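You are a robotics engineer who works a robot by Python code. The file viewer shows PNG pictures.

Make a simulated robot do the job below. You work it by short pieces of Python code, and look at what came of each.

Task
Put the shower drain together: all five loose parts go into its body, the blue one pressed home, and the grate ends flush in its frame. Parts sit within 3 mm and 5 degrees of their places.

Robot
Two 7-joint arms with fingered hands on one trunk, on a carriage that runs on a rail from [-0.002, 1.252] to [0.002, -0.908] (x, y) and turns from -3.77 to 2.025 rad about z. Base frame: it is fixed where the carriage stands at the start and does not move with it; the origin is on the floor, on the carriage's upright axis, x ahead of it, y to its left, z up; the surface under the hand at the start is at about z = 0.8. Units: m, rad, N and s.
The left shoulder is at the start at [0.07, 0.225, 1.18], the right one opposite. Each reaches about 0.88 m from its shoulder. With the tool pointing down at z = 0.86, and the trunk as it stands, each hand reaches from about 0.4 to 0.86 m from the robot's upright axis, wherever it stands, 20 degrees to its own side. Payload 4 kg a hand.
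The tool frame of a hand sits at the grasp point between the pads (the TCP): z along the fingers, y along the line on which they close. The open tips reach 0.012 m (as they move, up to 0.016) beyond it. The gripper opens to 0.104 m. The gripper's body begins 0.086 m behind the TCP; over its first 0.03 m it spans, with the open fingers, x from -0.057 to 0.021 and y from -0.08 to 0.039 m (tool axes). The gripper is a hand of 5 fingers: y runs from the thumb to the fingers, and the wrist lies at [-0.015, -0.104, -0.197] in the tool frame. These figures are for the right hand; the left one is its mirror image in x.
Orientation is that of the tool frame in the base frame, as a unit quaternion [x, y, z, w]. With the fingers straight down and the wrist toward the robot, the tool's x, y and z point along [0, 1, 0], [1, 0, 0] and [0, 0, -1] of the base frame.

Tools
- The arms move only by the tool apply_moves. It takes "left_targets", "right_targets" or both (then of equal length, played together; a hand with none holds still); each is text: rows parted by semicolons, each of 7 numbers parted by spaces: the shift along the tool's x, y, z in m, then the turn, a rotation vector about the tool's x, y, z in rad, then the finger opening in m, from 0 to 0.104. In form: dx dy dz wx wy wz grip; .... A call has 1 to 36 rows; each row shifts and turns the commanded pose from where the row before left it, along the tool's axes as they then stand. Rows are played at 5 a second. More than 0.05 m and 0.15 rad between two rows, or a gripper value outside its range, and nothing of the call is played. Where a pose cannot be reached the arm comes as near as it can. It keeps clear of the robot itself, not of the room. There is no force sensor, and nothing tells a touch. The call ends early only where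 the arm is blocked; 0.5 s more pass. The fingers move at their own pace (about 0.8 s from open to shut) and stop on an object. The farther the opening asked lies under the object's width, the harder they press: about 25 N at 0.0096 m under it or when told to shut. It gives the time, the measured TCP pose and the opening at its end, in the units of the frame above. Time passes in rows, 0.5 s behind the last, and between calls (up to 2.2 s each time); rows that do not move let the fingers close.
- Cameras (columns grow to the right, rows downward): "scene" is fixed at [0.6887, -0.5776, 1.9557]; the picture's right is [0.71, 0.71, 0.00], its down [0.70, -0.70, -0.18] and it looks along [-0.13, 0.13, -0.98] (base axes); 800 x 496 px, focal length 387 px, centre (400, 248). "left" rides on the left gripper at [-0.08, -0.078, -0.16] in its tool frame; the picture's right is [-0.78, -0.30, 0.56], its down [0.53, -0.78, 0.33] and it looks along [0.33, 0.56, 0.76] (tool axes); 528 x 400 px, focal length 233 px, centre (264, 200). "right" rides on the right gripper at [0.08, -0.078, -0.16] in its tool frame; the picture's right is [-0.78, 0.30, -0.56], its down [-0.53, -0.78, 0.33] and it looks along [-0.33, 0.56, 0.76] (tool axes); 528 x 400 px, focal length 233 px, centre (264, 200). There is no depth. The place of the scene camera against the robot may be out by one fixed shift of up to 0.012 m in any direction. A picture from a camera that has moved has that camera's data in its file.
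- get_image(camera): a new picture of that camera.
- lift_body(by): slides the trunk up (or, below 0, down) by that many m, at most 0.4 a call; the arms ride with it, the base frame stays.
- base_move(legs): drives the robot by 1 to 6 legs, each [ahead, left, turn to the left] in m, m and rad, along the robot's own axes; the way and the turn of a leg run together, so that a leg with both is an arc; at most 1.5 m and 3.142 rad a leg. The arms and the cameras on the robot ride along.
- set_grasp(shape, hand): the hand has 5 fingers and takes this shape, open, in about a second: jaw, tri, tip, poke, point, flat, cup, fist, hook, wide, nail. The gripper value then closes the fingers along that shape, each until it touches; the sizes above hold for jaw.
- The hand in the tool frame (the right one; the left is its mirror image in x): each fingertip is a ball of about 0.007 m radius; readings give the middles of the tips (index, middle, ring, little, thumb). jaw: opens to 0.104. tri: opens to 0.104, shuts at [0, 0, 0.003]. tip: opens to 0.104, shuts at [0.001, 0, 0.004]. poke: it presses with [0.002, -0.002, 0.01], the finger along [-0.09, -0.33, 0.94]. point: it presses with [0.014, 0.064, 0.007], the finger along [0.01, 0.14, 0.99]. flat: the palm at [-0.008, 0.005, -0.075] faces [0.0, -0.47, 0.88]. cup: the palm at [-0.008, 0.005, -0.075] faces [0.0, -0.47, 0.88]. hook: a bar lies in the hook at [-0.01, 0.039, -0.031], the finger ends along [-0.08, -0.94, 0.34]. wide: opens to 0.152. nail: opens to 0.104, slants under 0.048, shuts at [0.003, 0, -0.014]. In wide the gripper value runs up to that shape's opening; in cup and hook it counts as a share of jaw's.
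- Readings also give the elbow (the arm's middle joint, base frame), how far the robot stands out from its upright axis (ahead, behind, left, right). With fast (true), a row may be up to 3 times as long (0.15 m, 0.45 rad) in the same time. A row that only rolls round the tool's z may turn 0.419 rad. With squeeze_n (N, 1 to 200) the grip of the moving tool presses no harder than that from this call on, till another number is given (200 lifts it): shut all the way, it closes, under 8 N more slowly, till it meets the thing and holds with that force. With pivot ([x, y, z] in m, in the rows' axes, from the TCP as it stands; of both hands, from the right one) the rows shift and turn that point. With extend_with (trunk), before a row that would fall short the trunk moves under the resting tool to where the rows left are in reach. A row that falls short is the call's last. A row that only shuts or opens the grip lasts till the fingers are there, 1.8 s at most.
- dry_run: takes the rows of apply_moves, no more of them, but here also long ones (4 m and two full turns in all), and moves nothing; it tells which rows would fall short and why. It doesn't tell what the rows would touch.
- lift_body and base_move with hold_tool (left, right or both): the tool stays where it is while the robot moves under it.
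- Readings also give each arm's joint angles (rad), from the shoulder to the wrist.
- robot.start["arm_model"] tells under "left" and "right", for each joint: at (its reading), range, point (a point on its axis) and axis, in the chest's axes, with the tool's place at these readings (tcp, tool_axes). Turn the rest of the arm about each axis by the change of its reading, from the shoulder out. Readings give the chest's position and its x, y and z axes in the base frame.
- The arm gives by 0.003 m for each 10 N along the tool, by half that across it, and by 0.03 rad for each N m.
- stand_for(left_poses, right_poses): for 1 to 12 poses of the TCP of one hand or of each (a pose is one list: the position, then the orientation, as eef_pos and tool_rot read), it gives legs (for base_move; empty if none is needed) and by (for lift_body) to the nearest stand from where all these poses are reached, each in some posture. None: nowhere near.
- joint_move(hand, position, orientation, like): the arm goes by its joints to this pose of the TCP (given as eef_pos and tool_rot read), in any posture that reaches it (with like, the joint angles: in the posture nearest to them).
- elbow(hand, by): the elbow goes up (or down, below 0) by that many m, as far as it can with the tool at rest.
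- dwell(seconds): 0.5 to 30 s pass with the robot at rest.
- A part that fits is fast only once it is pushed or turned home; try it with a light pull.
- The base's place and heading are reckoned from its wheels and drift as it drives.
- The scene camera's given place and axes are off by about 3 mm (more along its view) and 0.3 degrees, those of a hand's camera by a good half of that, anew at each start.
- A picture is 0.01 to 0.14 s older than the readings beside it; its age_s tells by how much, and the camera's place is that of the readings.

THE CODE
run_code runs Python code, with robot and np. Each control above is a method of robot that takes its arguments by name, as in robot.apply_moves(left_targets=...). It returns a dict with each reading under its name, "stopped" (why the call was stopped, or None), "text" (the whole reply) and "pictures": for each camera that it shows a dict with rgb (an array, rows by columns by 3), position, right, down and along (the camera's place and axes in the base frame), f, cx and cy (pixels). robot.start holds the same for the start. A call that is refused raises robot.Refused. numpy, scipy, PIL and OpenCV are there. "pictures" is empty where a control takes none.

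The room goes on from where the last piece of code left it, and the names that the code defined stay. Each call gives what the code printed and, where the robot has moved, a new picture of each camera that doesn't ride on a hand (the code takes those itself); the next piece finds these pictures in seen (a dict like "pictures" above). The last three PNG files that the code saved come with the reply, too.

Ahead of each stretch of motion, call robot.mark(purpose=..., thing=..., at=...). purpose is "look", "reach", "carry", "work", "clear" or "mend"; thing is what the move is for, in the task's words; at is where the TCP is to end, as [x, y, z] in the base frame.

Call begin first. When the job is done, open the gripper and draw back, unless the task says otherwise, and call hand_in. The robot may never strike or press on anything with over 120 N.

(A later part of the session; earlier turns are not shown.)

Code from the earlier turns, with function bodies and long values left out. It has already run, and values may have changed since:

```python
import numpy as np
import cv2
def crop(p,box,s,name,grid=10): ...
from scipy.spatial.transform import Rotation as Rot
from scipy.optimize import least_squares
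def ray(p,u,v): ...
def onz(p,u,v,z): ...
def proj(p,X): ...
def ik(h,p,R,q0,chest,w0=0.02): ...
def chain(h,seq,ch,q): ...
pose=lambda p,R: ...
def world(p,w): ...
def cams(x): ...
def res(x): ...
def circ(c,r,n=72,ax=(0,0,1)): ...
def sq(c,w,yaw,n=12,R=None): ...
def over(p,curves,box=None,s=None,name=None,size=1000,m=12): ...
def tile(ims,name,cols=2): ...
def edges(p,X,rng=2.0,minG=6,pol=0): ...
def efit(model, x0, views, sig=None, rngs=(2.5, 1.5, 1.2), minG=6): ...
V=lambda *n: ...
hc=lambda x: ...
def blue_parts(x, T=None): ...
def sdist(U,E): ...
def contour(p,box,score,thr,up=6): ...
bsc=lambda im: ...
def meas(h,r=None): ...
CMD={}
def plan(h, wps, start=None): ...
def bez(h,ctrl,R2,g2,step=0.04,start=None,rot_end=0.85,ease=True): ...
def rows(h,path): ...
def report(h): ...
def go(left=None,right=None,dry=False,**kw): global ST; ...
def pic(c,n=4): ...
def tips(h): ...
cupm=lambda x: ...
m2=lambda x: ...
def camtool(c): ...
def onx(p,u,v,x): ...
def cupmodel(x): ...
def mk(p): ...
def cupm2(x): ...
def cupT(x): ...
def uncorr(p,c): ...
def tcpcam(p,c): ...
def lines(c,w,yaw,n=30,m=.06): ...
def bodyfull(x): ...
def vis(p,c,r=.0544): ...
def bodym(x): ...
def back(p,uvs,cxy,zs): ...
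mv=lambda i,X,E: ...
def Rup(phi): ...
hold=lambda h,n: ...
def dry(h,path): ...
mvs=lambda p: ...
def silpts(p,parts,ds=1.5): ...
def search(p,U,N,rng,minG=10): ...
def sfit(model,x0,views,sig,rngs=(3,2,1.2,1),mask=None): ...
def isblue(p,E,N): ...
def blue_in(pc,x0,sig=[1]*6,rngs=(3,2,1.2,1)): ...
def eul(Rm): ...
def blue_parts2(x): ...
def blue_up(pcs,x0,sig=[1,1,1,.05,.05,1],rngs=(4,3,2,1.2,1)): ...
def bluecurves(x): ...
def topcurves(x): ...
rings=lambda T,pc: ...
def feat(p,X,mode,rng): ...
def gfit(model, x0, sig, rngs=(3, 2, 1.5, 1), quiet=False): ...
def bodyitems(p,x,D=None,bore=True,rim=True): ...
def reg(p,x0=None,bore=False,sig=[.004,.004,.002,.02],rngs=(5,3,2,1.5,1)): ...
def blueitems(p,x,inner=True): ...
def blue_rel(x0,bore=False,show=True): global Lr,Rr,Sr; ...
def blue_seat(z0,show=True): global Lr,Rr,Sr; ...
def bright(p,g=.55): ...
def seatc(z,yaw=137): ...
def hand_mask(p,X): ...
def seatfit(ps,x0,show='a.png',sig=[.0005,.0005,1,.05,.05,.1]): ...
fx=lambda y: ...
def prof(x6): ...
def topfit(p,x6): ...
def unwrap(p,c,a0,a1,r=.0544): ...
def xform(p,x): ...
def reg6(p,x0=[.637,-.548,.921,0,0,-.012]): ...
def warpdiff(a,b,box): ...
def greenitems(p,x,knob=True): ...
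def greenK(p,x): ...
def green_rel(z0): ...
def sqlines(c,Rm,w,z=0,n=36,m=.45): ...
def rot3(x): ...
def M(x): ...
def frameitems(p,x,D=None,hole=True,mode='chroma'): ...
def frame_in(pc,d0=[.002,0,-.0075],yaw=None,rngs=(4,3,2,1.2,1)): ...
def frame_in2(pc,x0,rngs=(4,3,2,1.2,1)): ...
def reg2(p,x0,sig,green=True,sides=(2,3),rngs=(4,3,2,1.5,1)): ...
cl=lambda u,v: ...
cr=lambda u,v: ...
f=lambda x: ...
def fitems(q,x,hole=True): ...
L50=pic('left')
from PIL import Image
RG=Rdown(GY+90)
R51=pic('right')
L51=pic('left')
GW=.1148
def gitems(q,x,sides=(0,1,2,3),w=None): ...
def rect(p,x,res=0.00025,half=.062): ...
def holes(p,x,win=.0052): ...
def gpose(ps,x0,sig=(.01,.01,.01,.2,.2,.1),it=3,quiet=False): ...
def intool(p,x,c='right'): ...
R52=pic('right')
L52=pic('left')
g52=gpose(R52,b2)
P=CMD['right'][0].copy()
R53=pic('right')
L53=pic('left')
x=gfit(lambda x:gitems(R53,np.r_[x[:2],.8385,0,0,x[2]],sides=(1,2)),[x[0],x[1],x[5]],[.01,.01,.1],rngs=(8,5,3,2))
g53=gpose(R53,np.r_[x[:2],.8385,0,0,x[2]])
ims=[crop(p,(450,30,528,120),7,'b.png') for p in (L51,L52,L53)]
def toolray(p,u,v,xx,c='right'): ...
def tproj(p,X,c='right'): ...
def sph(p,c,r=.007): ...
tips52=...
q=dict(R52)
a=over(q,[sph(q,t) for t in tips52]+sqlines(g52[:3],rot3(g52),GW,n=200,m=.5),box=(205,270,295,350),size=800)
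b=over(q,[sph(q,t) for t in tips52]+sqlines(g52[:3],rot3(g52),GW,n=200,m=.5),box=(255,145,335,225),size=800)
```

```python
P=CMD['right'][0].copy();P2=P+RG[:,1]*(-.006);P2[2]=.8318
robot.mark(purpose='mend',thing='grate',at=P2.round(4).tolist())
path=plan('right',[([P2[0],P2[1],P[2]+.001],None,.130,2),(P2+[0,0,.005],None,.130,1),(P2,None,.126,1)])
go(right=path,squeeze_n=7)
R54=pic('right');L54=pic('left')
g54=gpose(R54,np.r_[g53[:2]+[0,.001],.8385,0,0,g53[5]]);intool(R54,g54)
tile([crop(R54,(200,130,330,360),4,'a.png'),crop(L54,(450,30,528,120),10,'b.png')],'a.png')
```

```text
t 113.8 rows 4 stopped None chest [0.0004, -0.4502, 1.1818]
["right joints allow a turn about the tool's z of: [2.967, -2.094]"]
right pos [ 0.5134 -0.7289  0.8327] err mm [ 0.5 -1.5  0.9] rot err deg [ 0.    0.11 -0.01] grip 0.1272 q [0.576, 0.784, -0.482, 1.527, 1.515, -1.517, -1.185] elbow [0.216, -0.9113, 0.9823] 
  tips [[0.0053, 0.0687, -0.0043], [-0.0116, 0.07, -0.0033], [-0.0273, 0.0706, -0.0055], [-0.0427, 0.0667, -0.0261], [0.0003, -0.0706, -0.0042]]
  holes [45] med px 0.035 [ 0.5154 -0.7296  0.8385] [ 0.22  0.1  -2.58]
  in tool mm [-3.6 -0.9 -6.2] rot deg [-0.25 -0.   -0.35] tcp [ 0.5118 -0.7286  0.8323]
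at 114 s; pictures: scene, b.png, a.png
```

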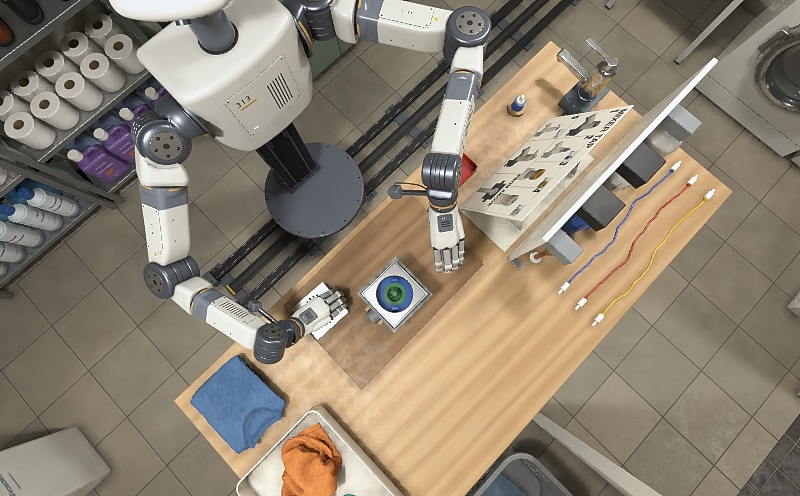

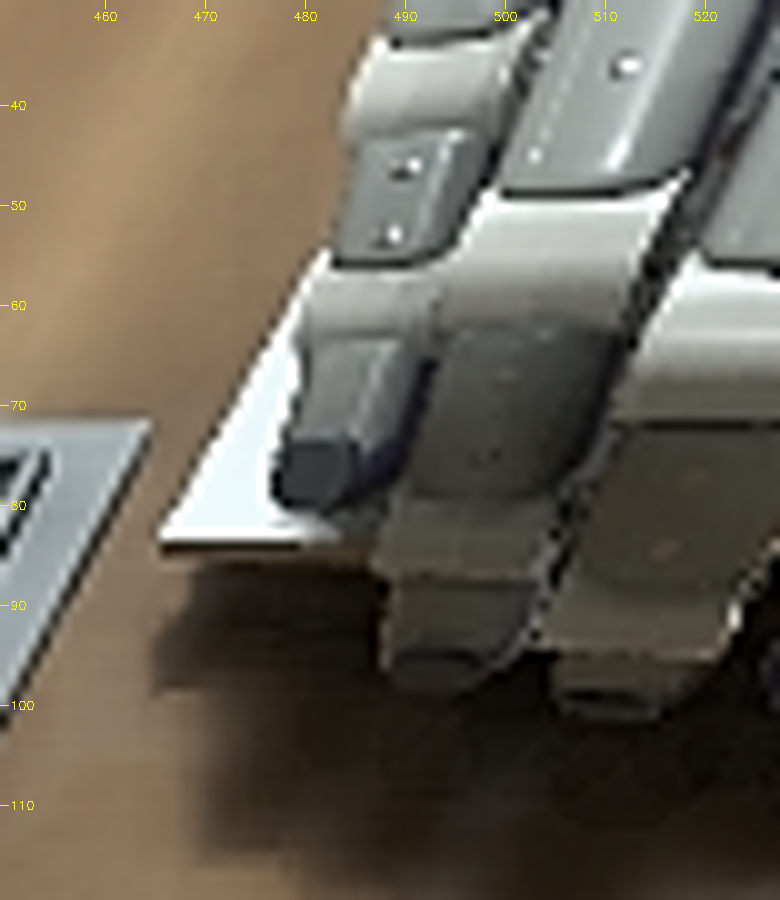

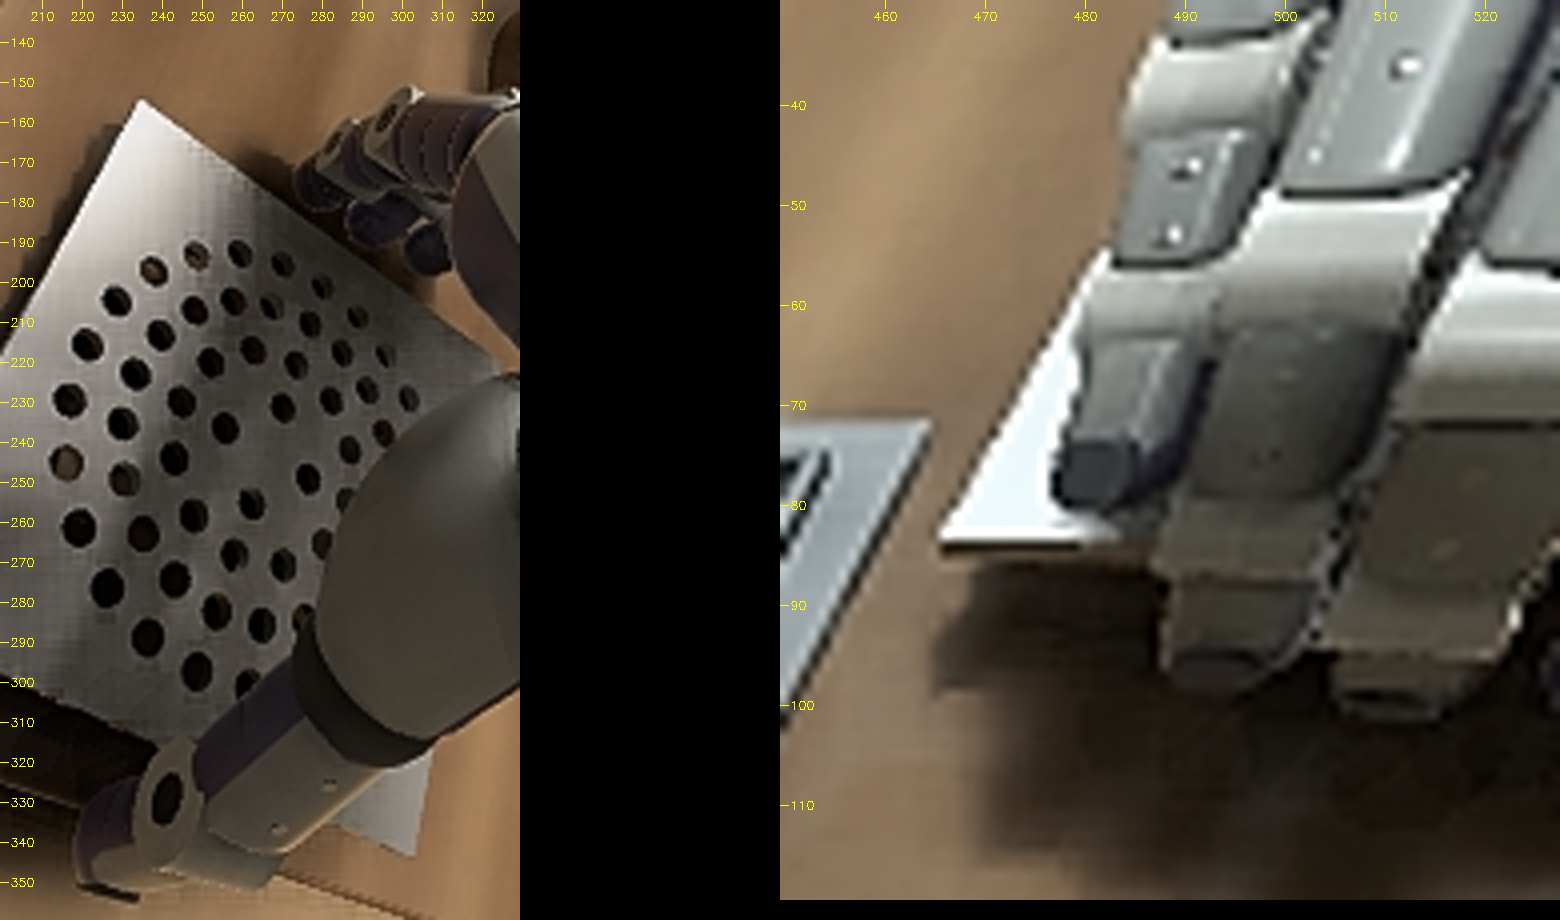

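```python
P=CMD['right'][0].copy()+[0,-.0005,-.0027]
go(right=plan('right',[(P,None,.120,1),(P,None,.112,1)]),squeeze_n=7)
R55=pic('right',2);L55=pic('left',2)
g55=gpose(R55,g54);intool(R55,g55)
tile([crop(R55,(200,130,330,360),4,'a.png'),crop(L55,(450,30,528,120),10,'b.png')],'b.png')
```

```text
t 115.3 rows 2 stopped None chest [0.0003, -0.4501, 1.1819]
["right joints allow a turn about the tool's z of: [2.967, -2.094]"]
right pos [ 0.5122 -0.7291  0.832 ] err mm [-0.7 -1.2  2.9] rot err deg [ 0.  -0.   0.1] grip 0.1146 q [0.576, 0.782, -0.483, 1.524, 1.511, -1.515, -1.19] elbow [0.2127, -0.909, 0.9858] 
  tips [[0.0059, 0.0644, -0.0011], [-0.011, 0.0638, 0.0014], [-0.0271, 0.0638, -0.0011], [-0.0433, 0.0578, -0.0186], [0.0013, -0.0622, 0.0001]]
  holes [38] med px 0.033 [ 0.5154 -0.7285  0.8398] [ 0.22  0.14 -2.73]
  in tool mm [-3.3 -0.7 -8.1] rot deg [-0.32  0.2  -0.12] tcp [ 0.5122 -0.7276  0.8316]
at 115 s; pictures: scene, a.png, b.png
```

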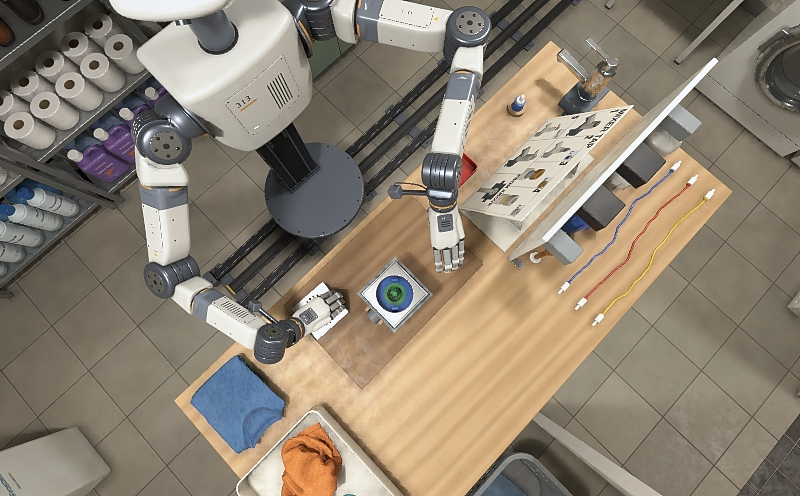

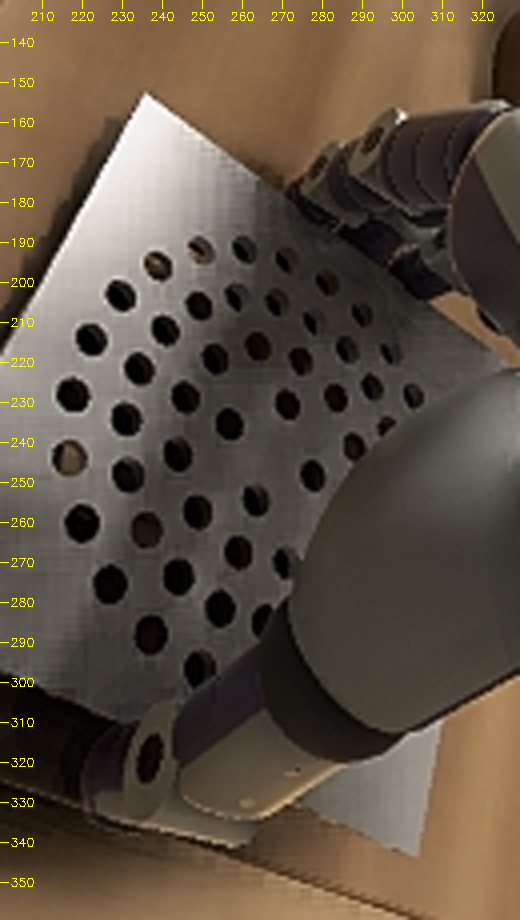

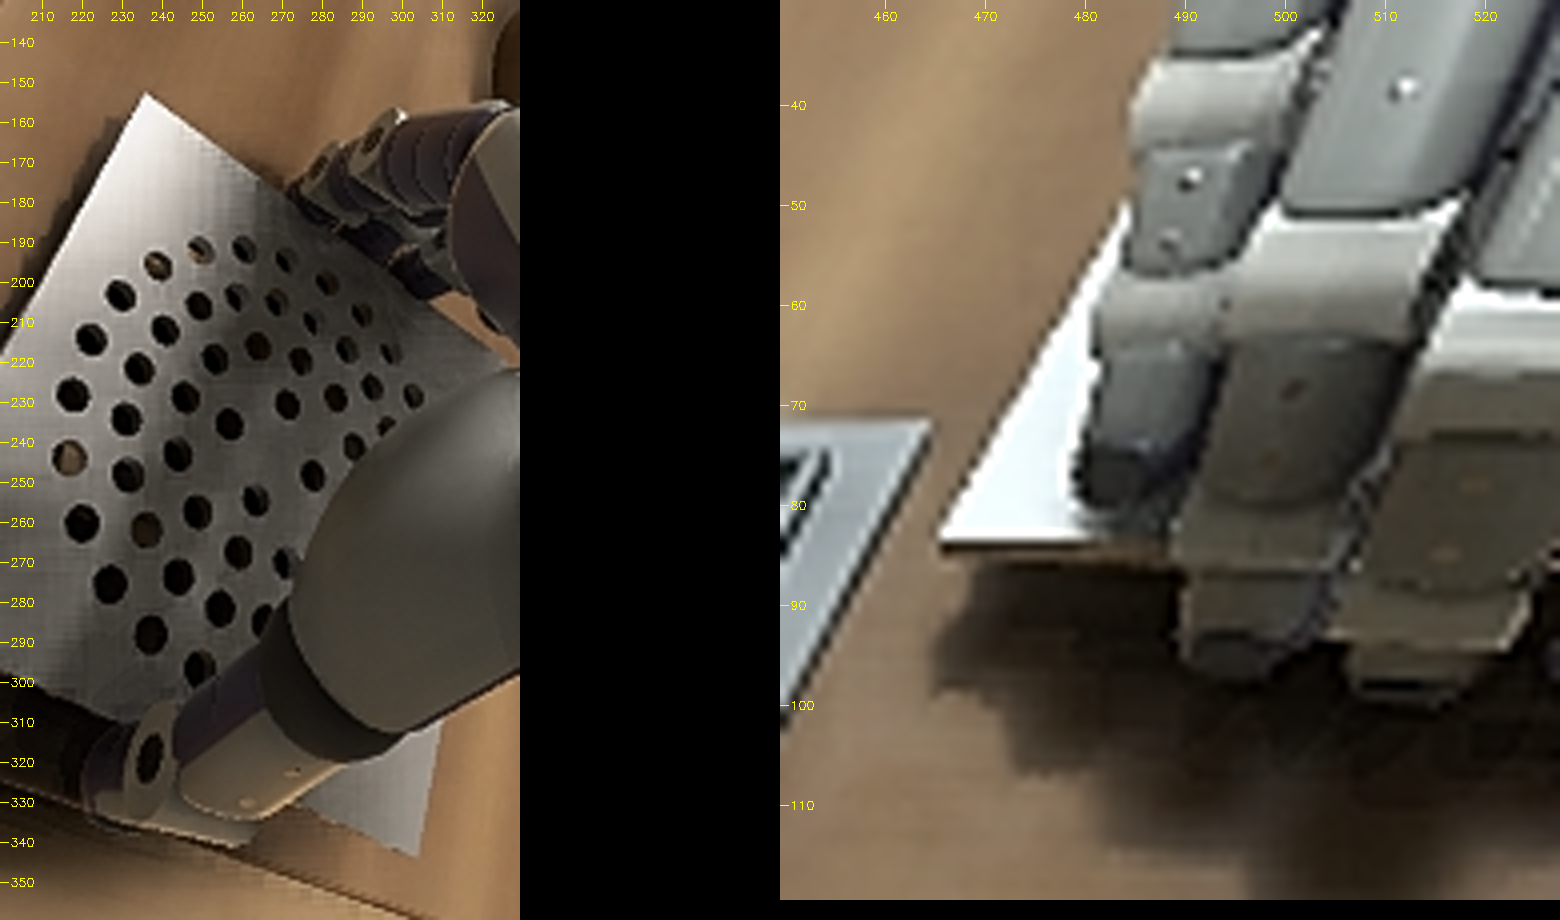

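```python
robot.mark(purpose='carry',thing='grate',at=[.634,-.547,.944])
P=CMD['right'][0].copy()
go(right=plan('right',[(P+[0,0,.004],None,None,1),(P+[0,0,.010],None,None,1)]))
R56=pic('right',1)
def carryx(p0,x0,p1):
    t0,R0=tcpcam(p0,'right');t1,R1=tcpcam(p1,'right');D=R1@R0.T;Rm=D@rot3(x0);c=D@(x0[:3]-t0)+t1
    yaw=np.arctan2(Rm[1,0],Rm[0,0]);tv=Rot.from_matrix(Rm@Rot.from_rotvec([0,0,-yaw]).as_matrix()).as_rotvec();return np.r_[c,tv[:2],yaw]
x=carryx(R55,g55,R56);x[2]-=.002
g56=gpose(R56,x);intool(R56,g56)
L56=pic('left',2)
tile([crop(R56,(200,130,330,360),4,'b.png'),crop(L56,(450,30,528,120),10,'b.png')],'b.png')
```

```text
t 116.4 rows 2 stopped None chest [0.0009, -0.4504, 1.1818]
["right joints allow a turn about the tool's z of: [2.967, -2.094]"]
right pos [ 0.5124 -0.7299  0.8393] err mm [-0.5 -2.   0.2] rot err deg [ 0.    0.11 -0.01] grip 0.1144 q [0.583, 0.787, -0.478, 1.534, 1.518, -1.525, -1.176] elbow [0.2151, -0.909, 0.9851] 
  tips [[0.0059, 0.0644, -0.0011], [-0.011, 0.0638, 0.0014], [-0.0277, 0.0631, -0.0021], [-0.0433, 0.0578, -0.0186], [0.0013, -0.0622, 0.0001]]
  holes [30] med px 0.055 [ 0.516  -0.7292  0.8456] [ 1.29 -0.01 -3.35]
  in tool mm [-2.9 -1.  -6.5] rot deg [-1.24 -0.12  0.34] tcp [ 0.5132 -0.728   0.8391]
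at 116 s; pictures: scene, b.png
```

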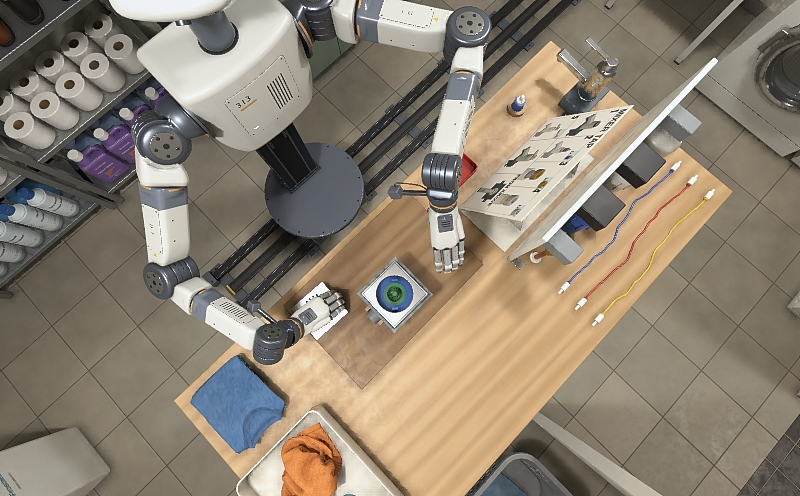

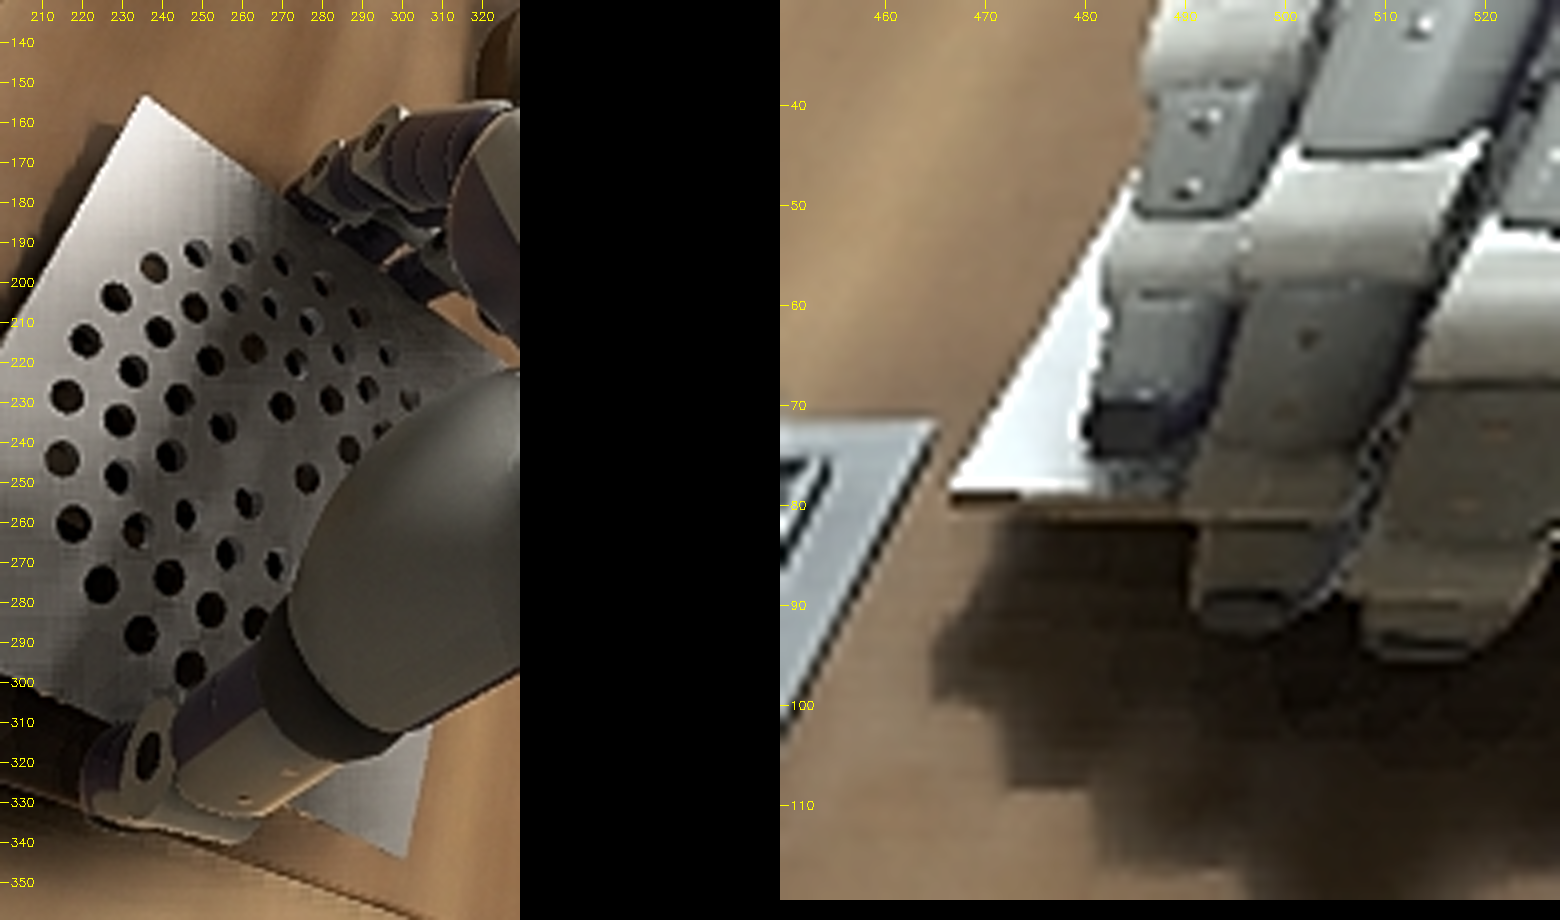

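```python
for k in range(3):
    r=robot.get_image(camera='right');print(r.get('time_s'),r['text'][:80].replace('\n',' | '))
    R57=pic('right',1);g57=gpose(R57,carryx(R56,g56,R57),quiet=True);intool(R57,g57)
crop(R57,(200,130,330,360),4,'b.png');
```

```text
None taken
  in tool mm [-2.9 -1.  -6.5] rot deg [-1.27 -0.13  0.33] tcp [ 0.5132 -0.728   0.8391]
None taken
  in tool mm [-2.9 -1.  -6.5] rot deg [-1.27 -0.13  0.33] tcp [ 0.5132 -0.728   0.8391]
None taken
  in tool mm [-2.9 -1.  -6.5] rot deg [-1.28 -0.11  0.33] tcp [ 0.5132 -0.728   0.8391]
at 116 s; pictures: b.png
```

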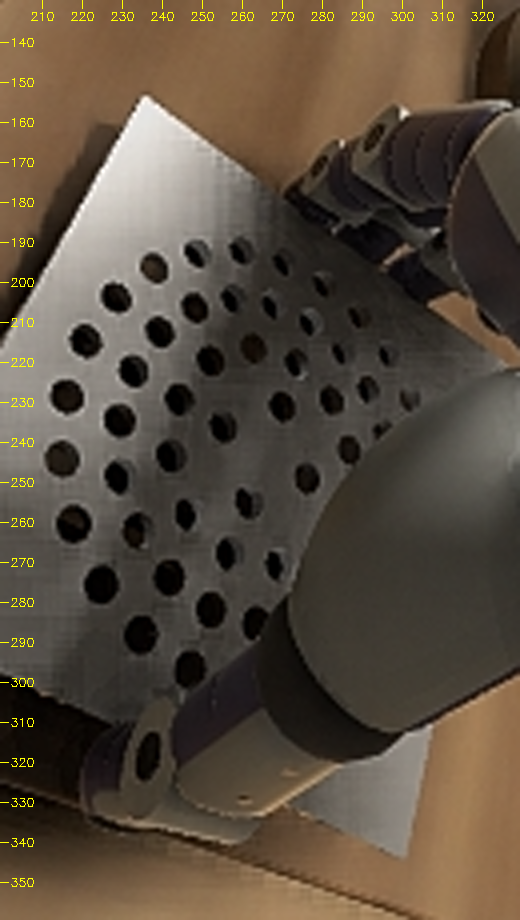

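```python
ST=robot.dwell(seconds=0.7);print(ST['time_s'],ST['right_gripper_width'],ST['right_fingertips'])
R58=pic('right',1);g58=gpose(R58,carryx(R56,g56,R58));intool(R58,g58)
crop(R58,(200,130,330,360),4,'b.png');
```

```text
117.1 0.1117 [[0.0061, 0.0618, 0.0015], [-0.0105, 0.0614, 0.0014], [-0.027, 0.0592, 0.0003], [-0.0419, 0.0552, -0.0179], [-0.0011, -0.0562, 0.0012]]
  holes [13] med px 0.247 [ 0.5167 -0.726   0.8449] [ -7.09  -9.94 -13.71]
  in tool mm [-4.8  2.  -3.6] rot deg [  5.39 -10.76  10.79] tcp [ 0.5119 -0.7278  0.8414]
at 117 s; pictures: scene, b.png
```

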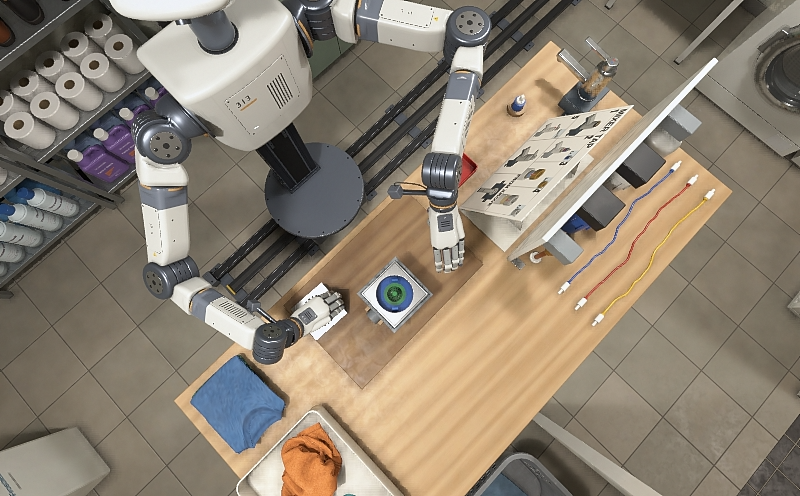

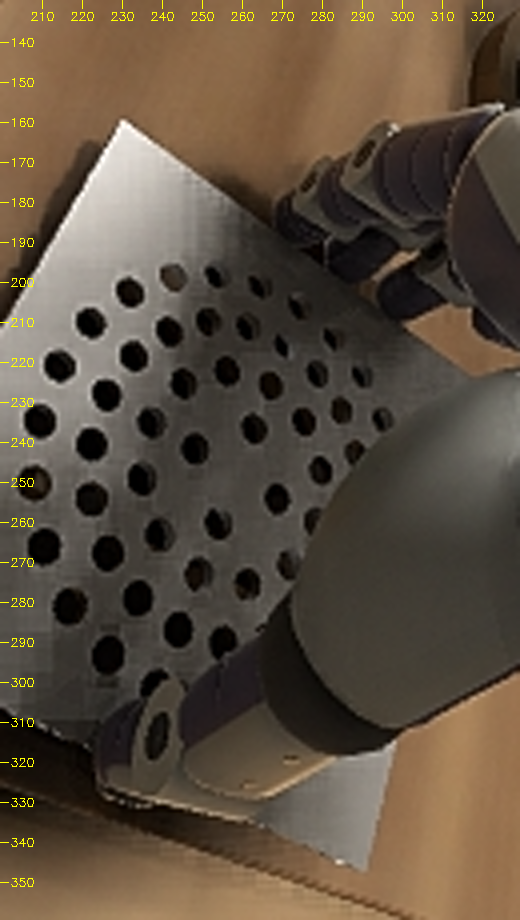

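```python
R58=pic('right');L58=pic('left');S58=pic('scene')
# corners picked in the picture
def pnp(p,idx,U,x0,sig):
    C=np.array([[1,1,0],[-1,1,0],[-1,-1,0],[1,-1,0]])*GW/2
    f=lambda x:np.r_[(proj(p,C[idx]@rot3(x).T+x[:3])-U).ravel(),(x-x0)/sig]
    return least_squares(f,x0,x_scale=.001).x
Image.fromarray(R58['rgb']).resize((1056,800),Image.LANCZOS).save('r58.png')
x=np.r_[g55[:2]+[0,-.004],.8385,0,0,g55[5]]
x=gfit(lambda x:gitems(R58,x,sides=(1,2,3)),x,[.01,.01,.01,.1,.1,.1],rngs=(8,5,3,2));print(x)
g58=gpose(R58,x);intool(R58,g58)
tips=ST['right_fingertips']
q=dict(R58);q['rgb']=np.clip((R58['rgb']/255.)**.55*255,0,255).astype(np.uint8)
a=over(q,[sph(q,t) for t in tips]+sqlines(g58[:3],rot3(g58),GW,n=200,m=.5),box=(205,270,295,350),size=800)
b=over(q,[sph(q,t) for t in tips]+sqlines(g58[:3],rot3(g58),GW,n=200,m=.5),box=(255,145,335,225),size=800)
tile([a,b],'a.png');crop(L58,(450,30,528,120),10,'b.png');
```

```text
n 102 med px 0.12
[ 0.5141 -0.7327  0.8396  0.037   0.0011 -0.0614]
  holes [39] med px 0.045 [ 0.5142 -0.7325  0.8395] [ 2.22  0.11 -3.38]
  in tool mm [-2.5 -4.6  1.9] rot deg [-2.42  0.33  0.49] tcp [ 0.5119 -0.7278  0.8414]
at 117 s; pictures: r58.png, a.png, b.png
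```

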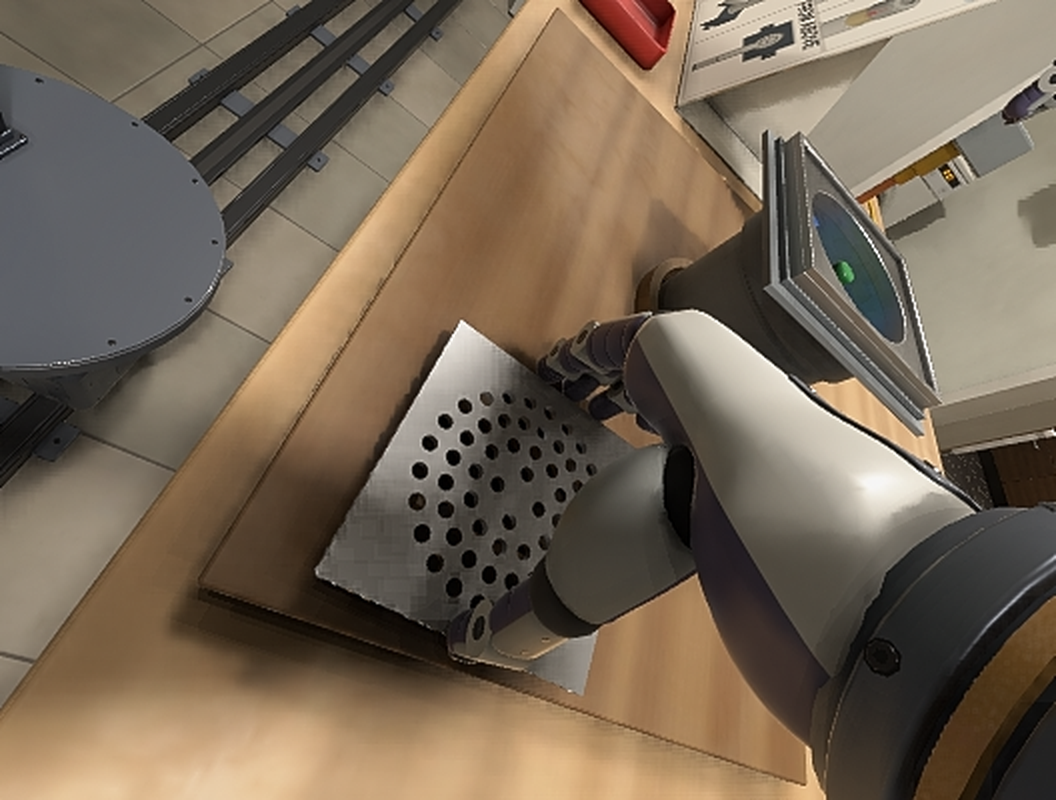

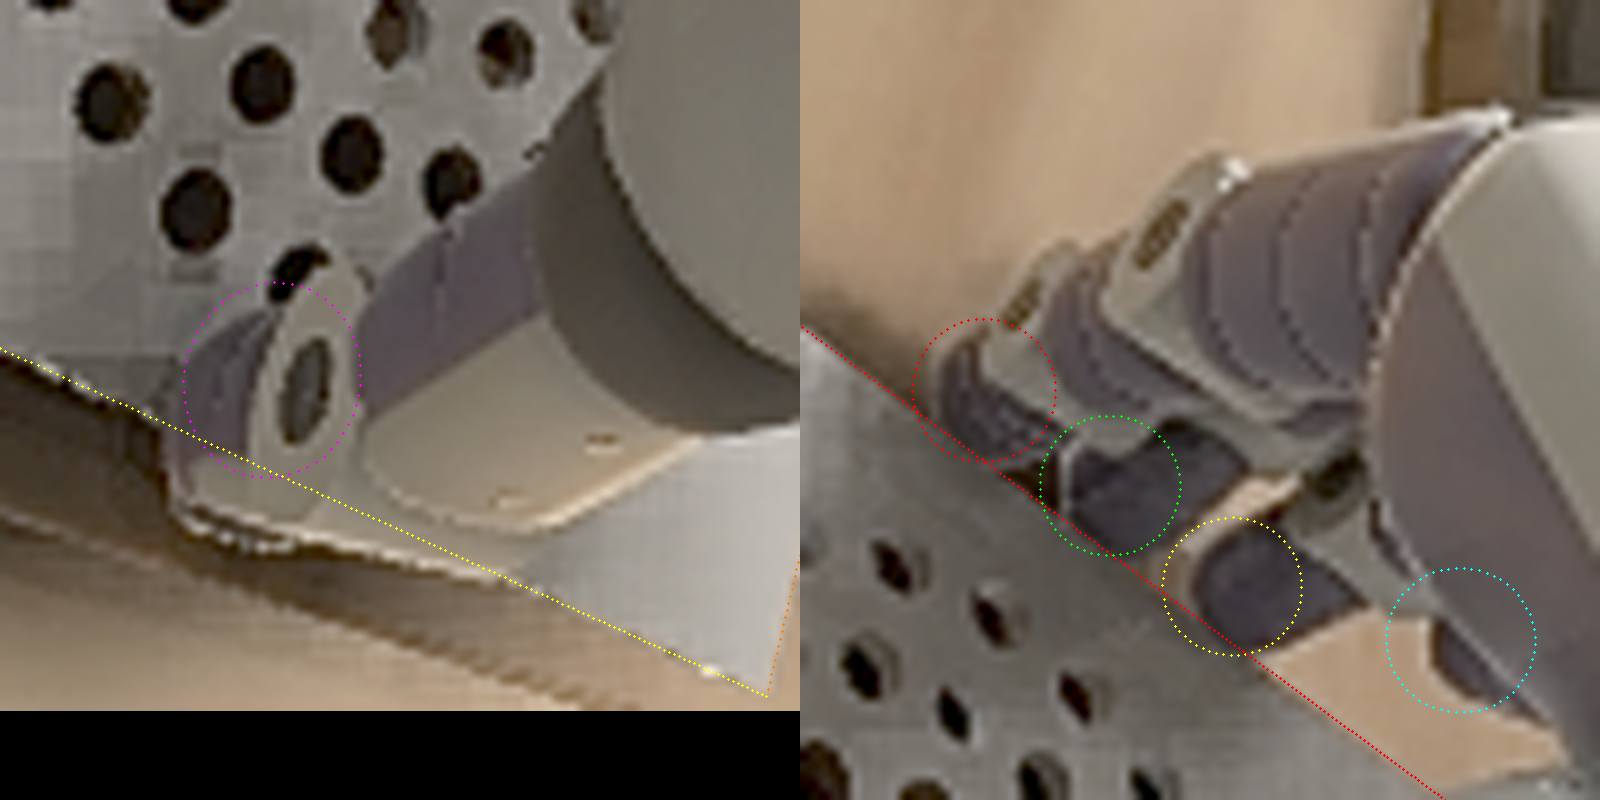

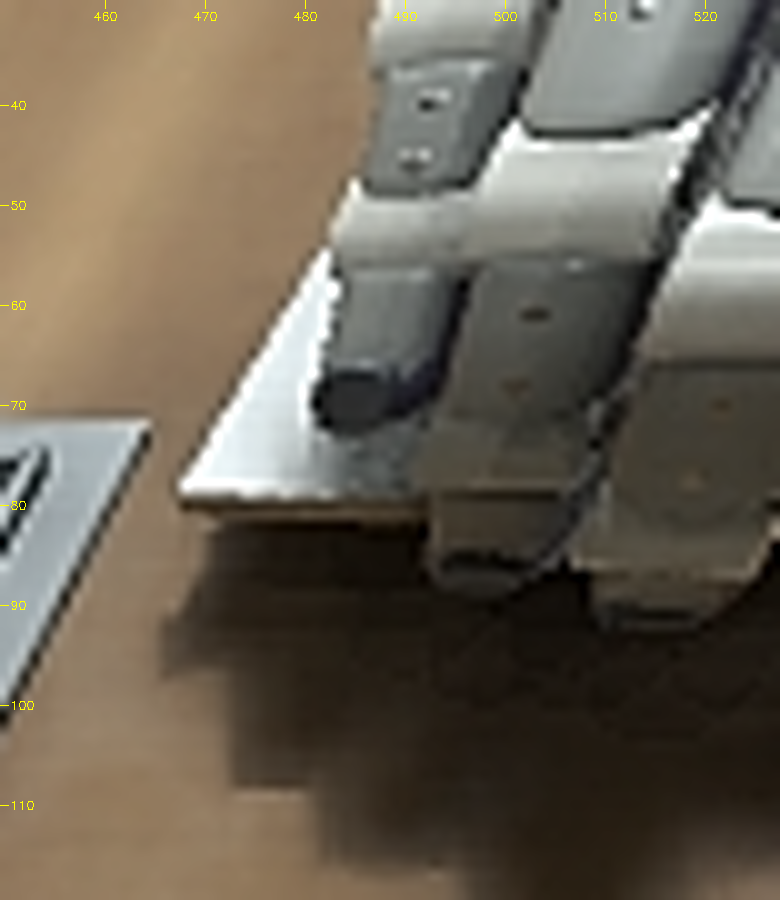

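```python
def gam(p,g=.45):
    q=dict(p);q['rgb']=np.clip((p['rgb']/255.)**g*255*1.2,0,255).astype(np.uint8);return q
a=crop(gam(R51),(80,260,300,380),6,'a.png');b=crop(gam(R58),(80,260,300,380),6,'a.png')
tile([a,b],'a.png',1)
for p,pts in((R51,[(94,299),(260,352),(389,392)]),(R58,[(100,293),(260,342),(402,390)])):
    print([onz(p,u,v,.822).round(4) for u,v in pts])
crop(gam(L50),(455,60,528,120),12,'b.png');
```

```text
[array([ 0.4287, -0.7986,  0.822 ]), array([ 0.5633, -0.7977,  0.822 ]), array([ 0.7485, -0.7953,  0.822 ])]
[array([ 0.4272, -0.7985,  0.822 ]), array([ 0.5481, -0.7953,  0.822 ]), array([ 0.746 , -0.7943,  0.822 ])]
at 117 s; pictures: a.png, b.png
```

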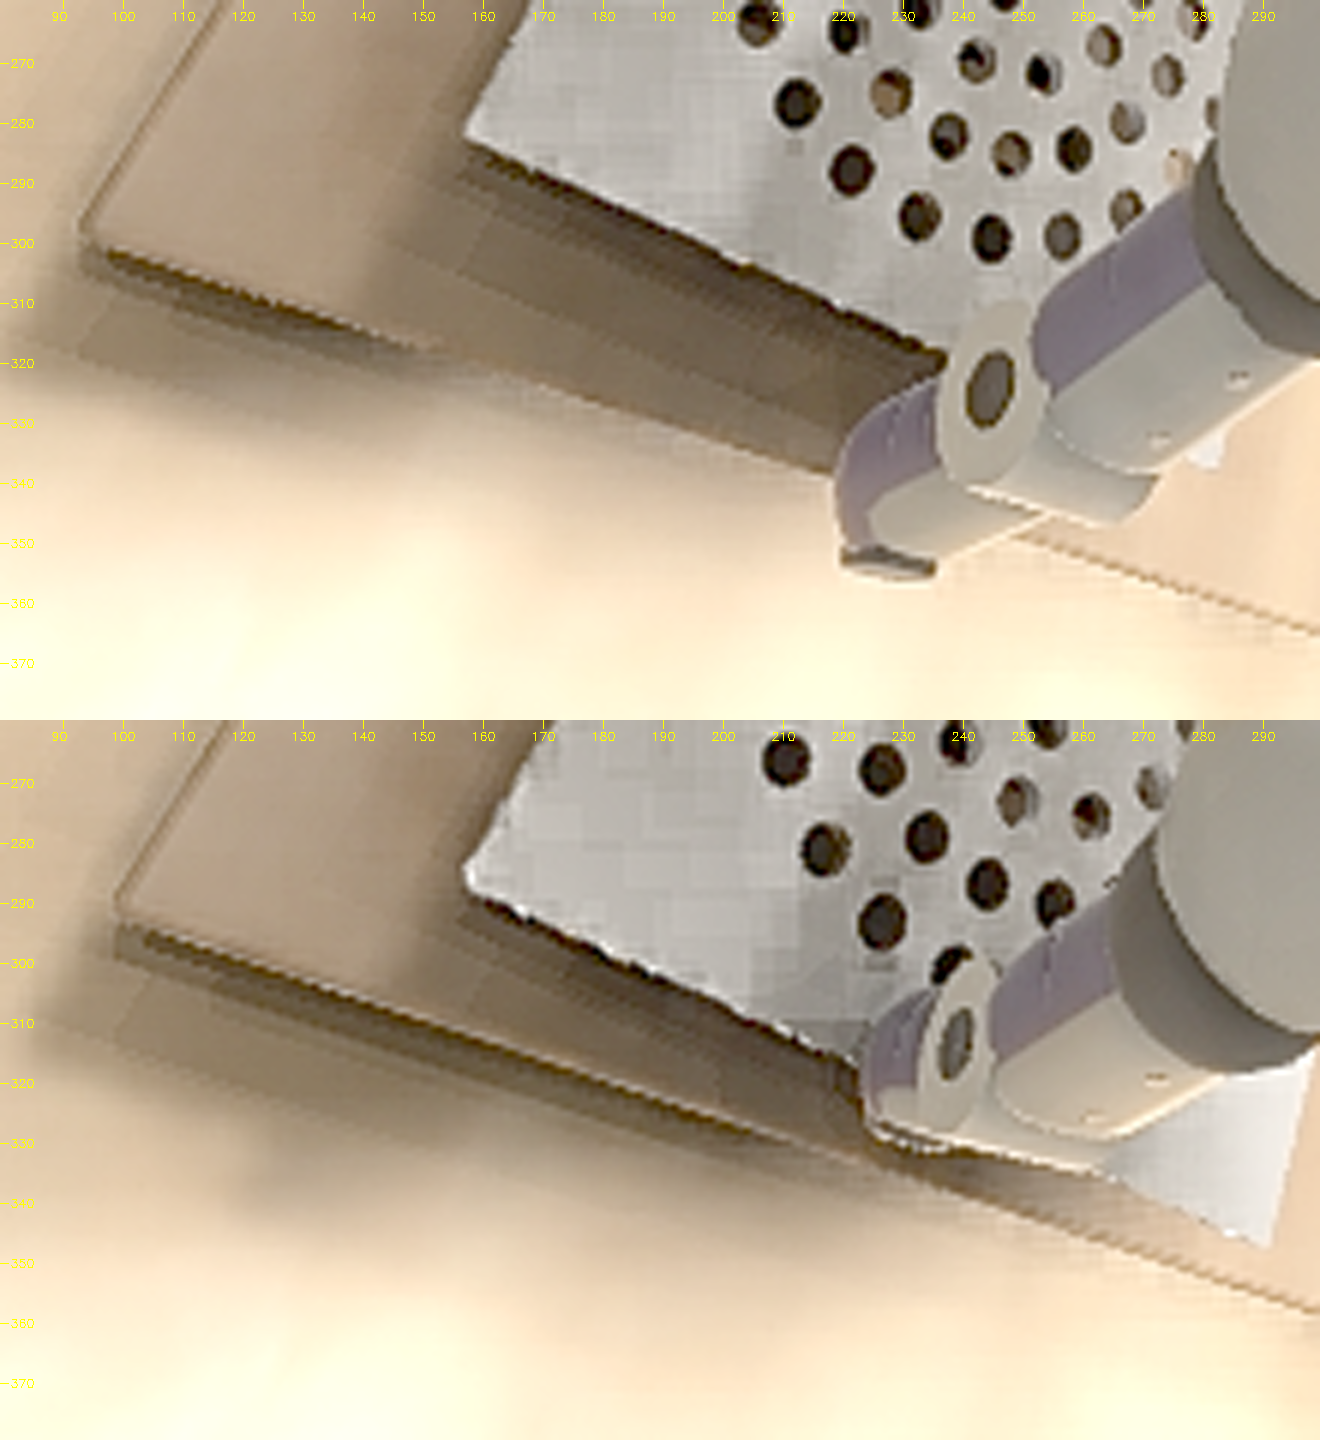

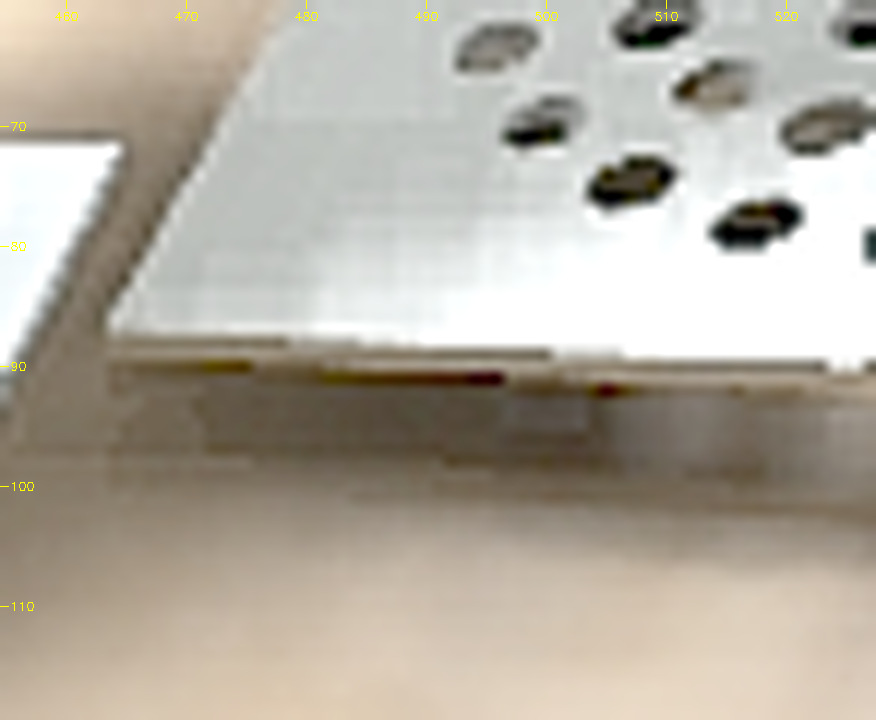

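```python
c=[]
G0=np.array([.5162,-.7225,.830])
for k,v in list(globals().items()):
    if isinstance(v,dict) and 'rgb' in v and 'position' in v and 'along' in v:
        d=G0-v['position']
        if d@v['along']<=0:continue
        u=proj(v,G0);H_,W_=v['rgb'].shape[:2]
        if -15<u[0]<W_+15 and -15<u[1]<H_+15:c.append((round(np.degrees(np.arcsin(-d[2]/np.linalg.norm(d))),1),k,round(np.linalg.norm(d),2),u.round(0).tolist(),round(np.degrees(np.arctan2(-d[1],-d[0])))))
c.sort();print(c[:30])
ims=[];last=None
for e in c[:40]:
    if last is not None and abs(e[0]-last)<.4:continue
    last=e[0];p=gam(globals()[e[1]],.55);u=proj(p,G0);H_,W_=p['rgb'].shape[:2]
    x0=int(np.clip(u[0]-55,0,W_-110));y0=int(np.clip(u[1]-45,0,H_-90))
    im=crop(p,(x0,y0,x0+110,y0+90),5,'a.png',0);cv2.putText(im,e[1]+' '+str(e[0]),(5,25),0,.8,(255,0,0),2);ims.append(im)
    if len(ims)==9:break
tile(ims,'a.png',3)
```

```text
[(np.float64(44.0), 'R13', np.float64(0.37), [496.0, 412.0], 10), (np.float64(51.1), 'R0', np.float64(0.6), [284.0, 274.0], 121), (np.float64(51.2), 'pb', np.float64(0.6), [284.0, 273.0], 121), (np.float64(53.7), 'R54', np.float64(0.2), [264.0, 238.0], -137), (np.float64(53.8), 'R55', np.float64(0.2), [264.0, 239.0], -138), (np.float64(55.1), 'R52', np.float64(0.2), [260.0, 246.0], -140), (np.float64(55.1), 'R56', np.float64(0.21), [259.0, 240.0], -137), (np.float64(55.1), 'R57', np.float64(0.21), [259.0, 240.0], -137), (np.float64(55.3), 'R58', np.float64(0.21), [258.0, 241.0], -138), (np.float64(55.3), 'p', np.float64(0.21), [258.0, 241.0], -138), (np.float64(55.3), 'q', np.float64(0.21), [258.0, 241.0], -138), (np.float64(55.8), 'L30', np.float64(0.24), [441.0, 122.0], 139), (np.float64(56.9), 'L29', np.float64(0.25), [438.0, 128.0], 139), (np.float64(57.5), 'R53', np.float64(0.21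), [250.0, 248.0], -139), (np.float64(57.6), 'L12', np.float64(0.49), [488.0, 132.0], 96), (np.float64(57.7), 'L13', np.float64(0.49), [489.0, 132.0], 96), (np.float64(57.7), 'L16', np.float64(0.49), [491.0, 132.0], 96), (np.float64(57.9), 'L20', np.float64(0.32), [488.0, 131.0], 87), (np.float64(58.5), 'R51', np.float64(0.22), [246.0, 247.0], -138), (np.float64(63.5), 'R1', np.float64(0.52), [94.0, 164.0], -147), (np.float64(63.5), 'R5', np.float64(0.52), [96.0, 164.0], -147), (np.float64(66.9), 'L19', np.float64(0.41), [476.0, 183.0], 86), (np.float64(67.0), 'L18', np.float64(0.41), [476.0, 184.0], 86), (np.float64(68.5), 'L17', np.float64(0.43), [474.0, 192.0], 86), (np.float64(78.7), 'S0', np.float64(1.15), [322.0, 312.0], 40), (np.float64(78.7), 'S1', np.float64(1.15), [322.0, 312.0], 40), (np.float64(78.7), 'S10', np.float64(1.14), [322.0, 309.0], 39), (np.float64(78.7), 'S12', np.float64(1.14), [322.0, 309.0], 39), (np.float64(78.7), 'S13', np.float64(1.14), [322.0, 309.0], 39), (np.float64(78.7), 'S16', np.float64(1.14), [322.0, 309.0], 39)]
at 117 s; pictures: a.png
```

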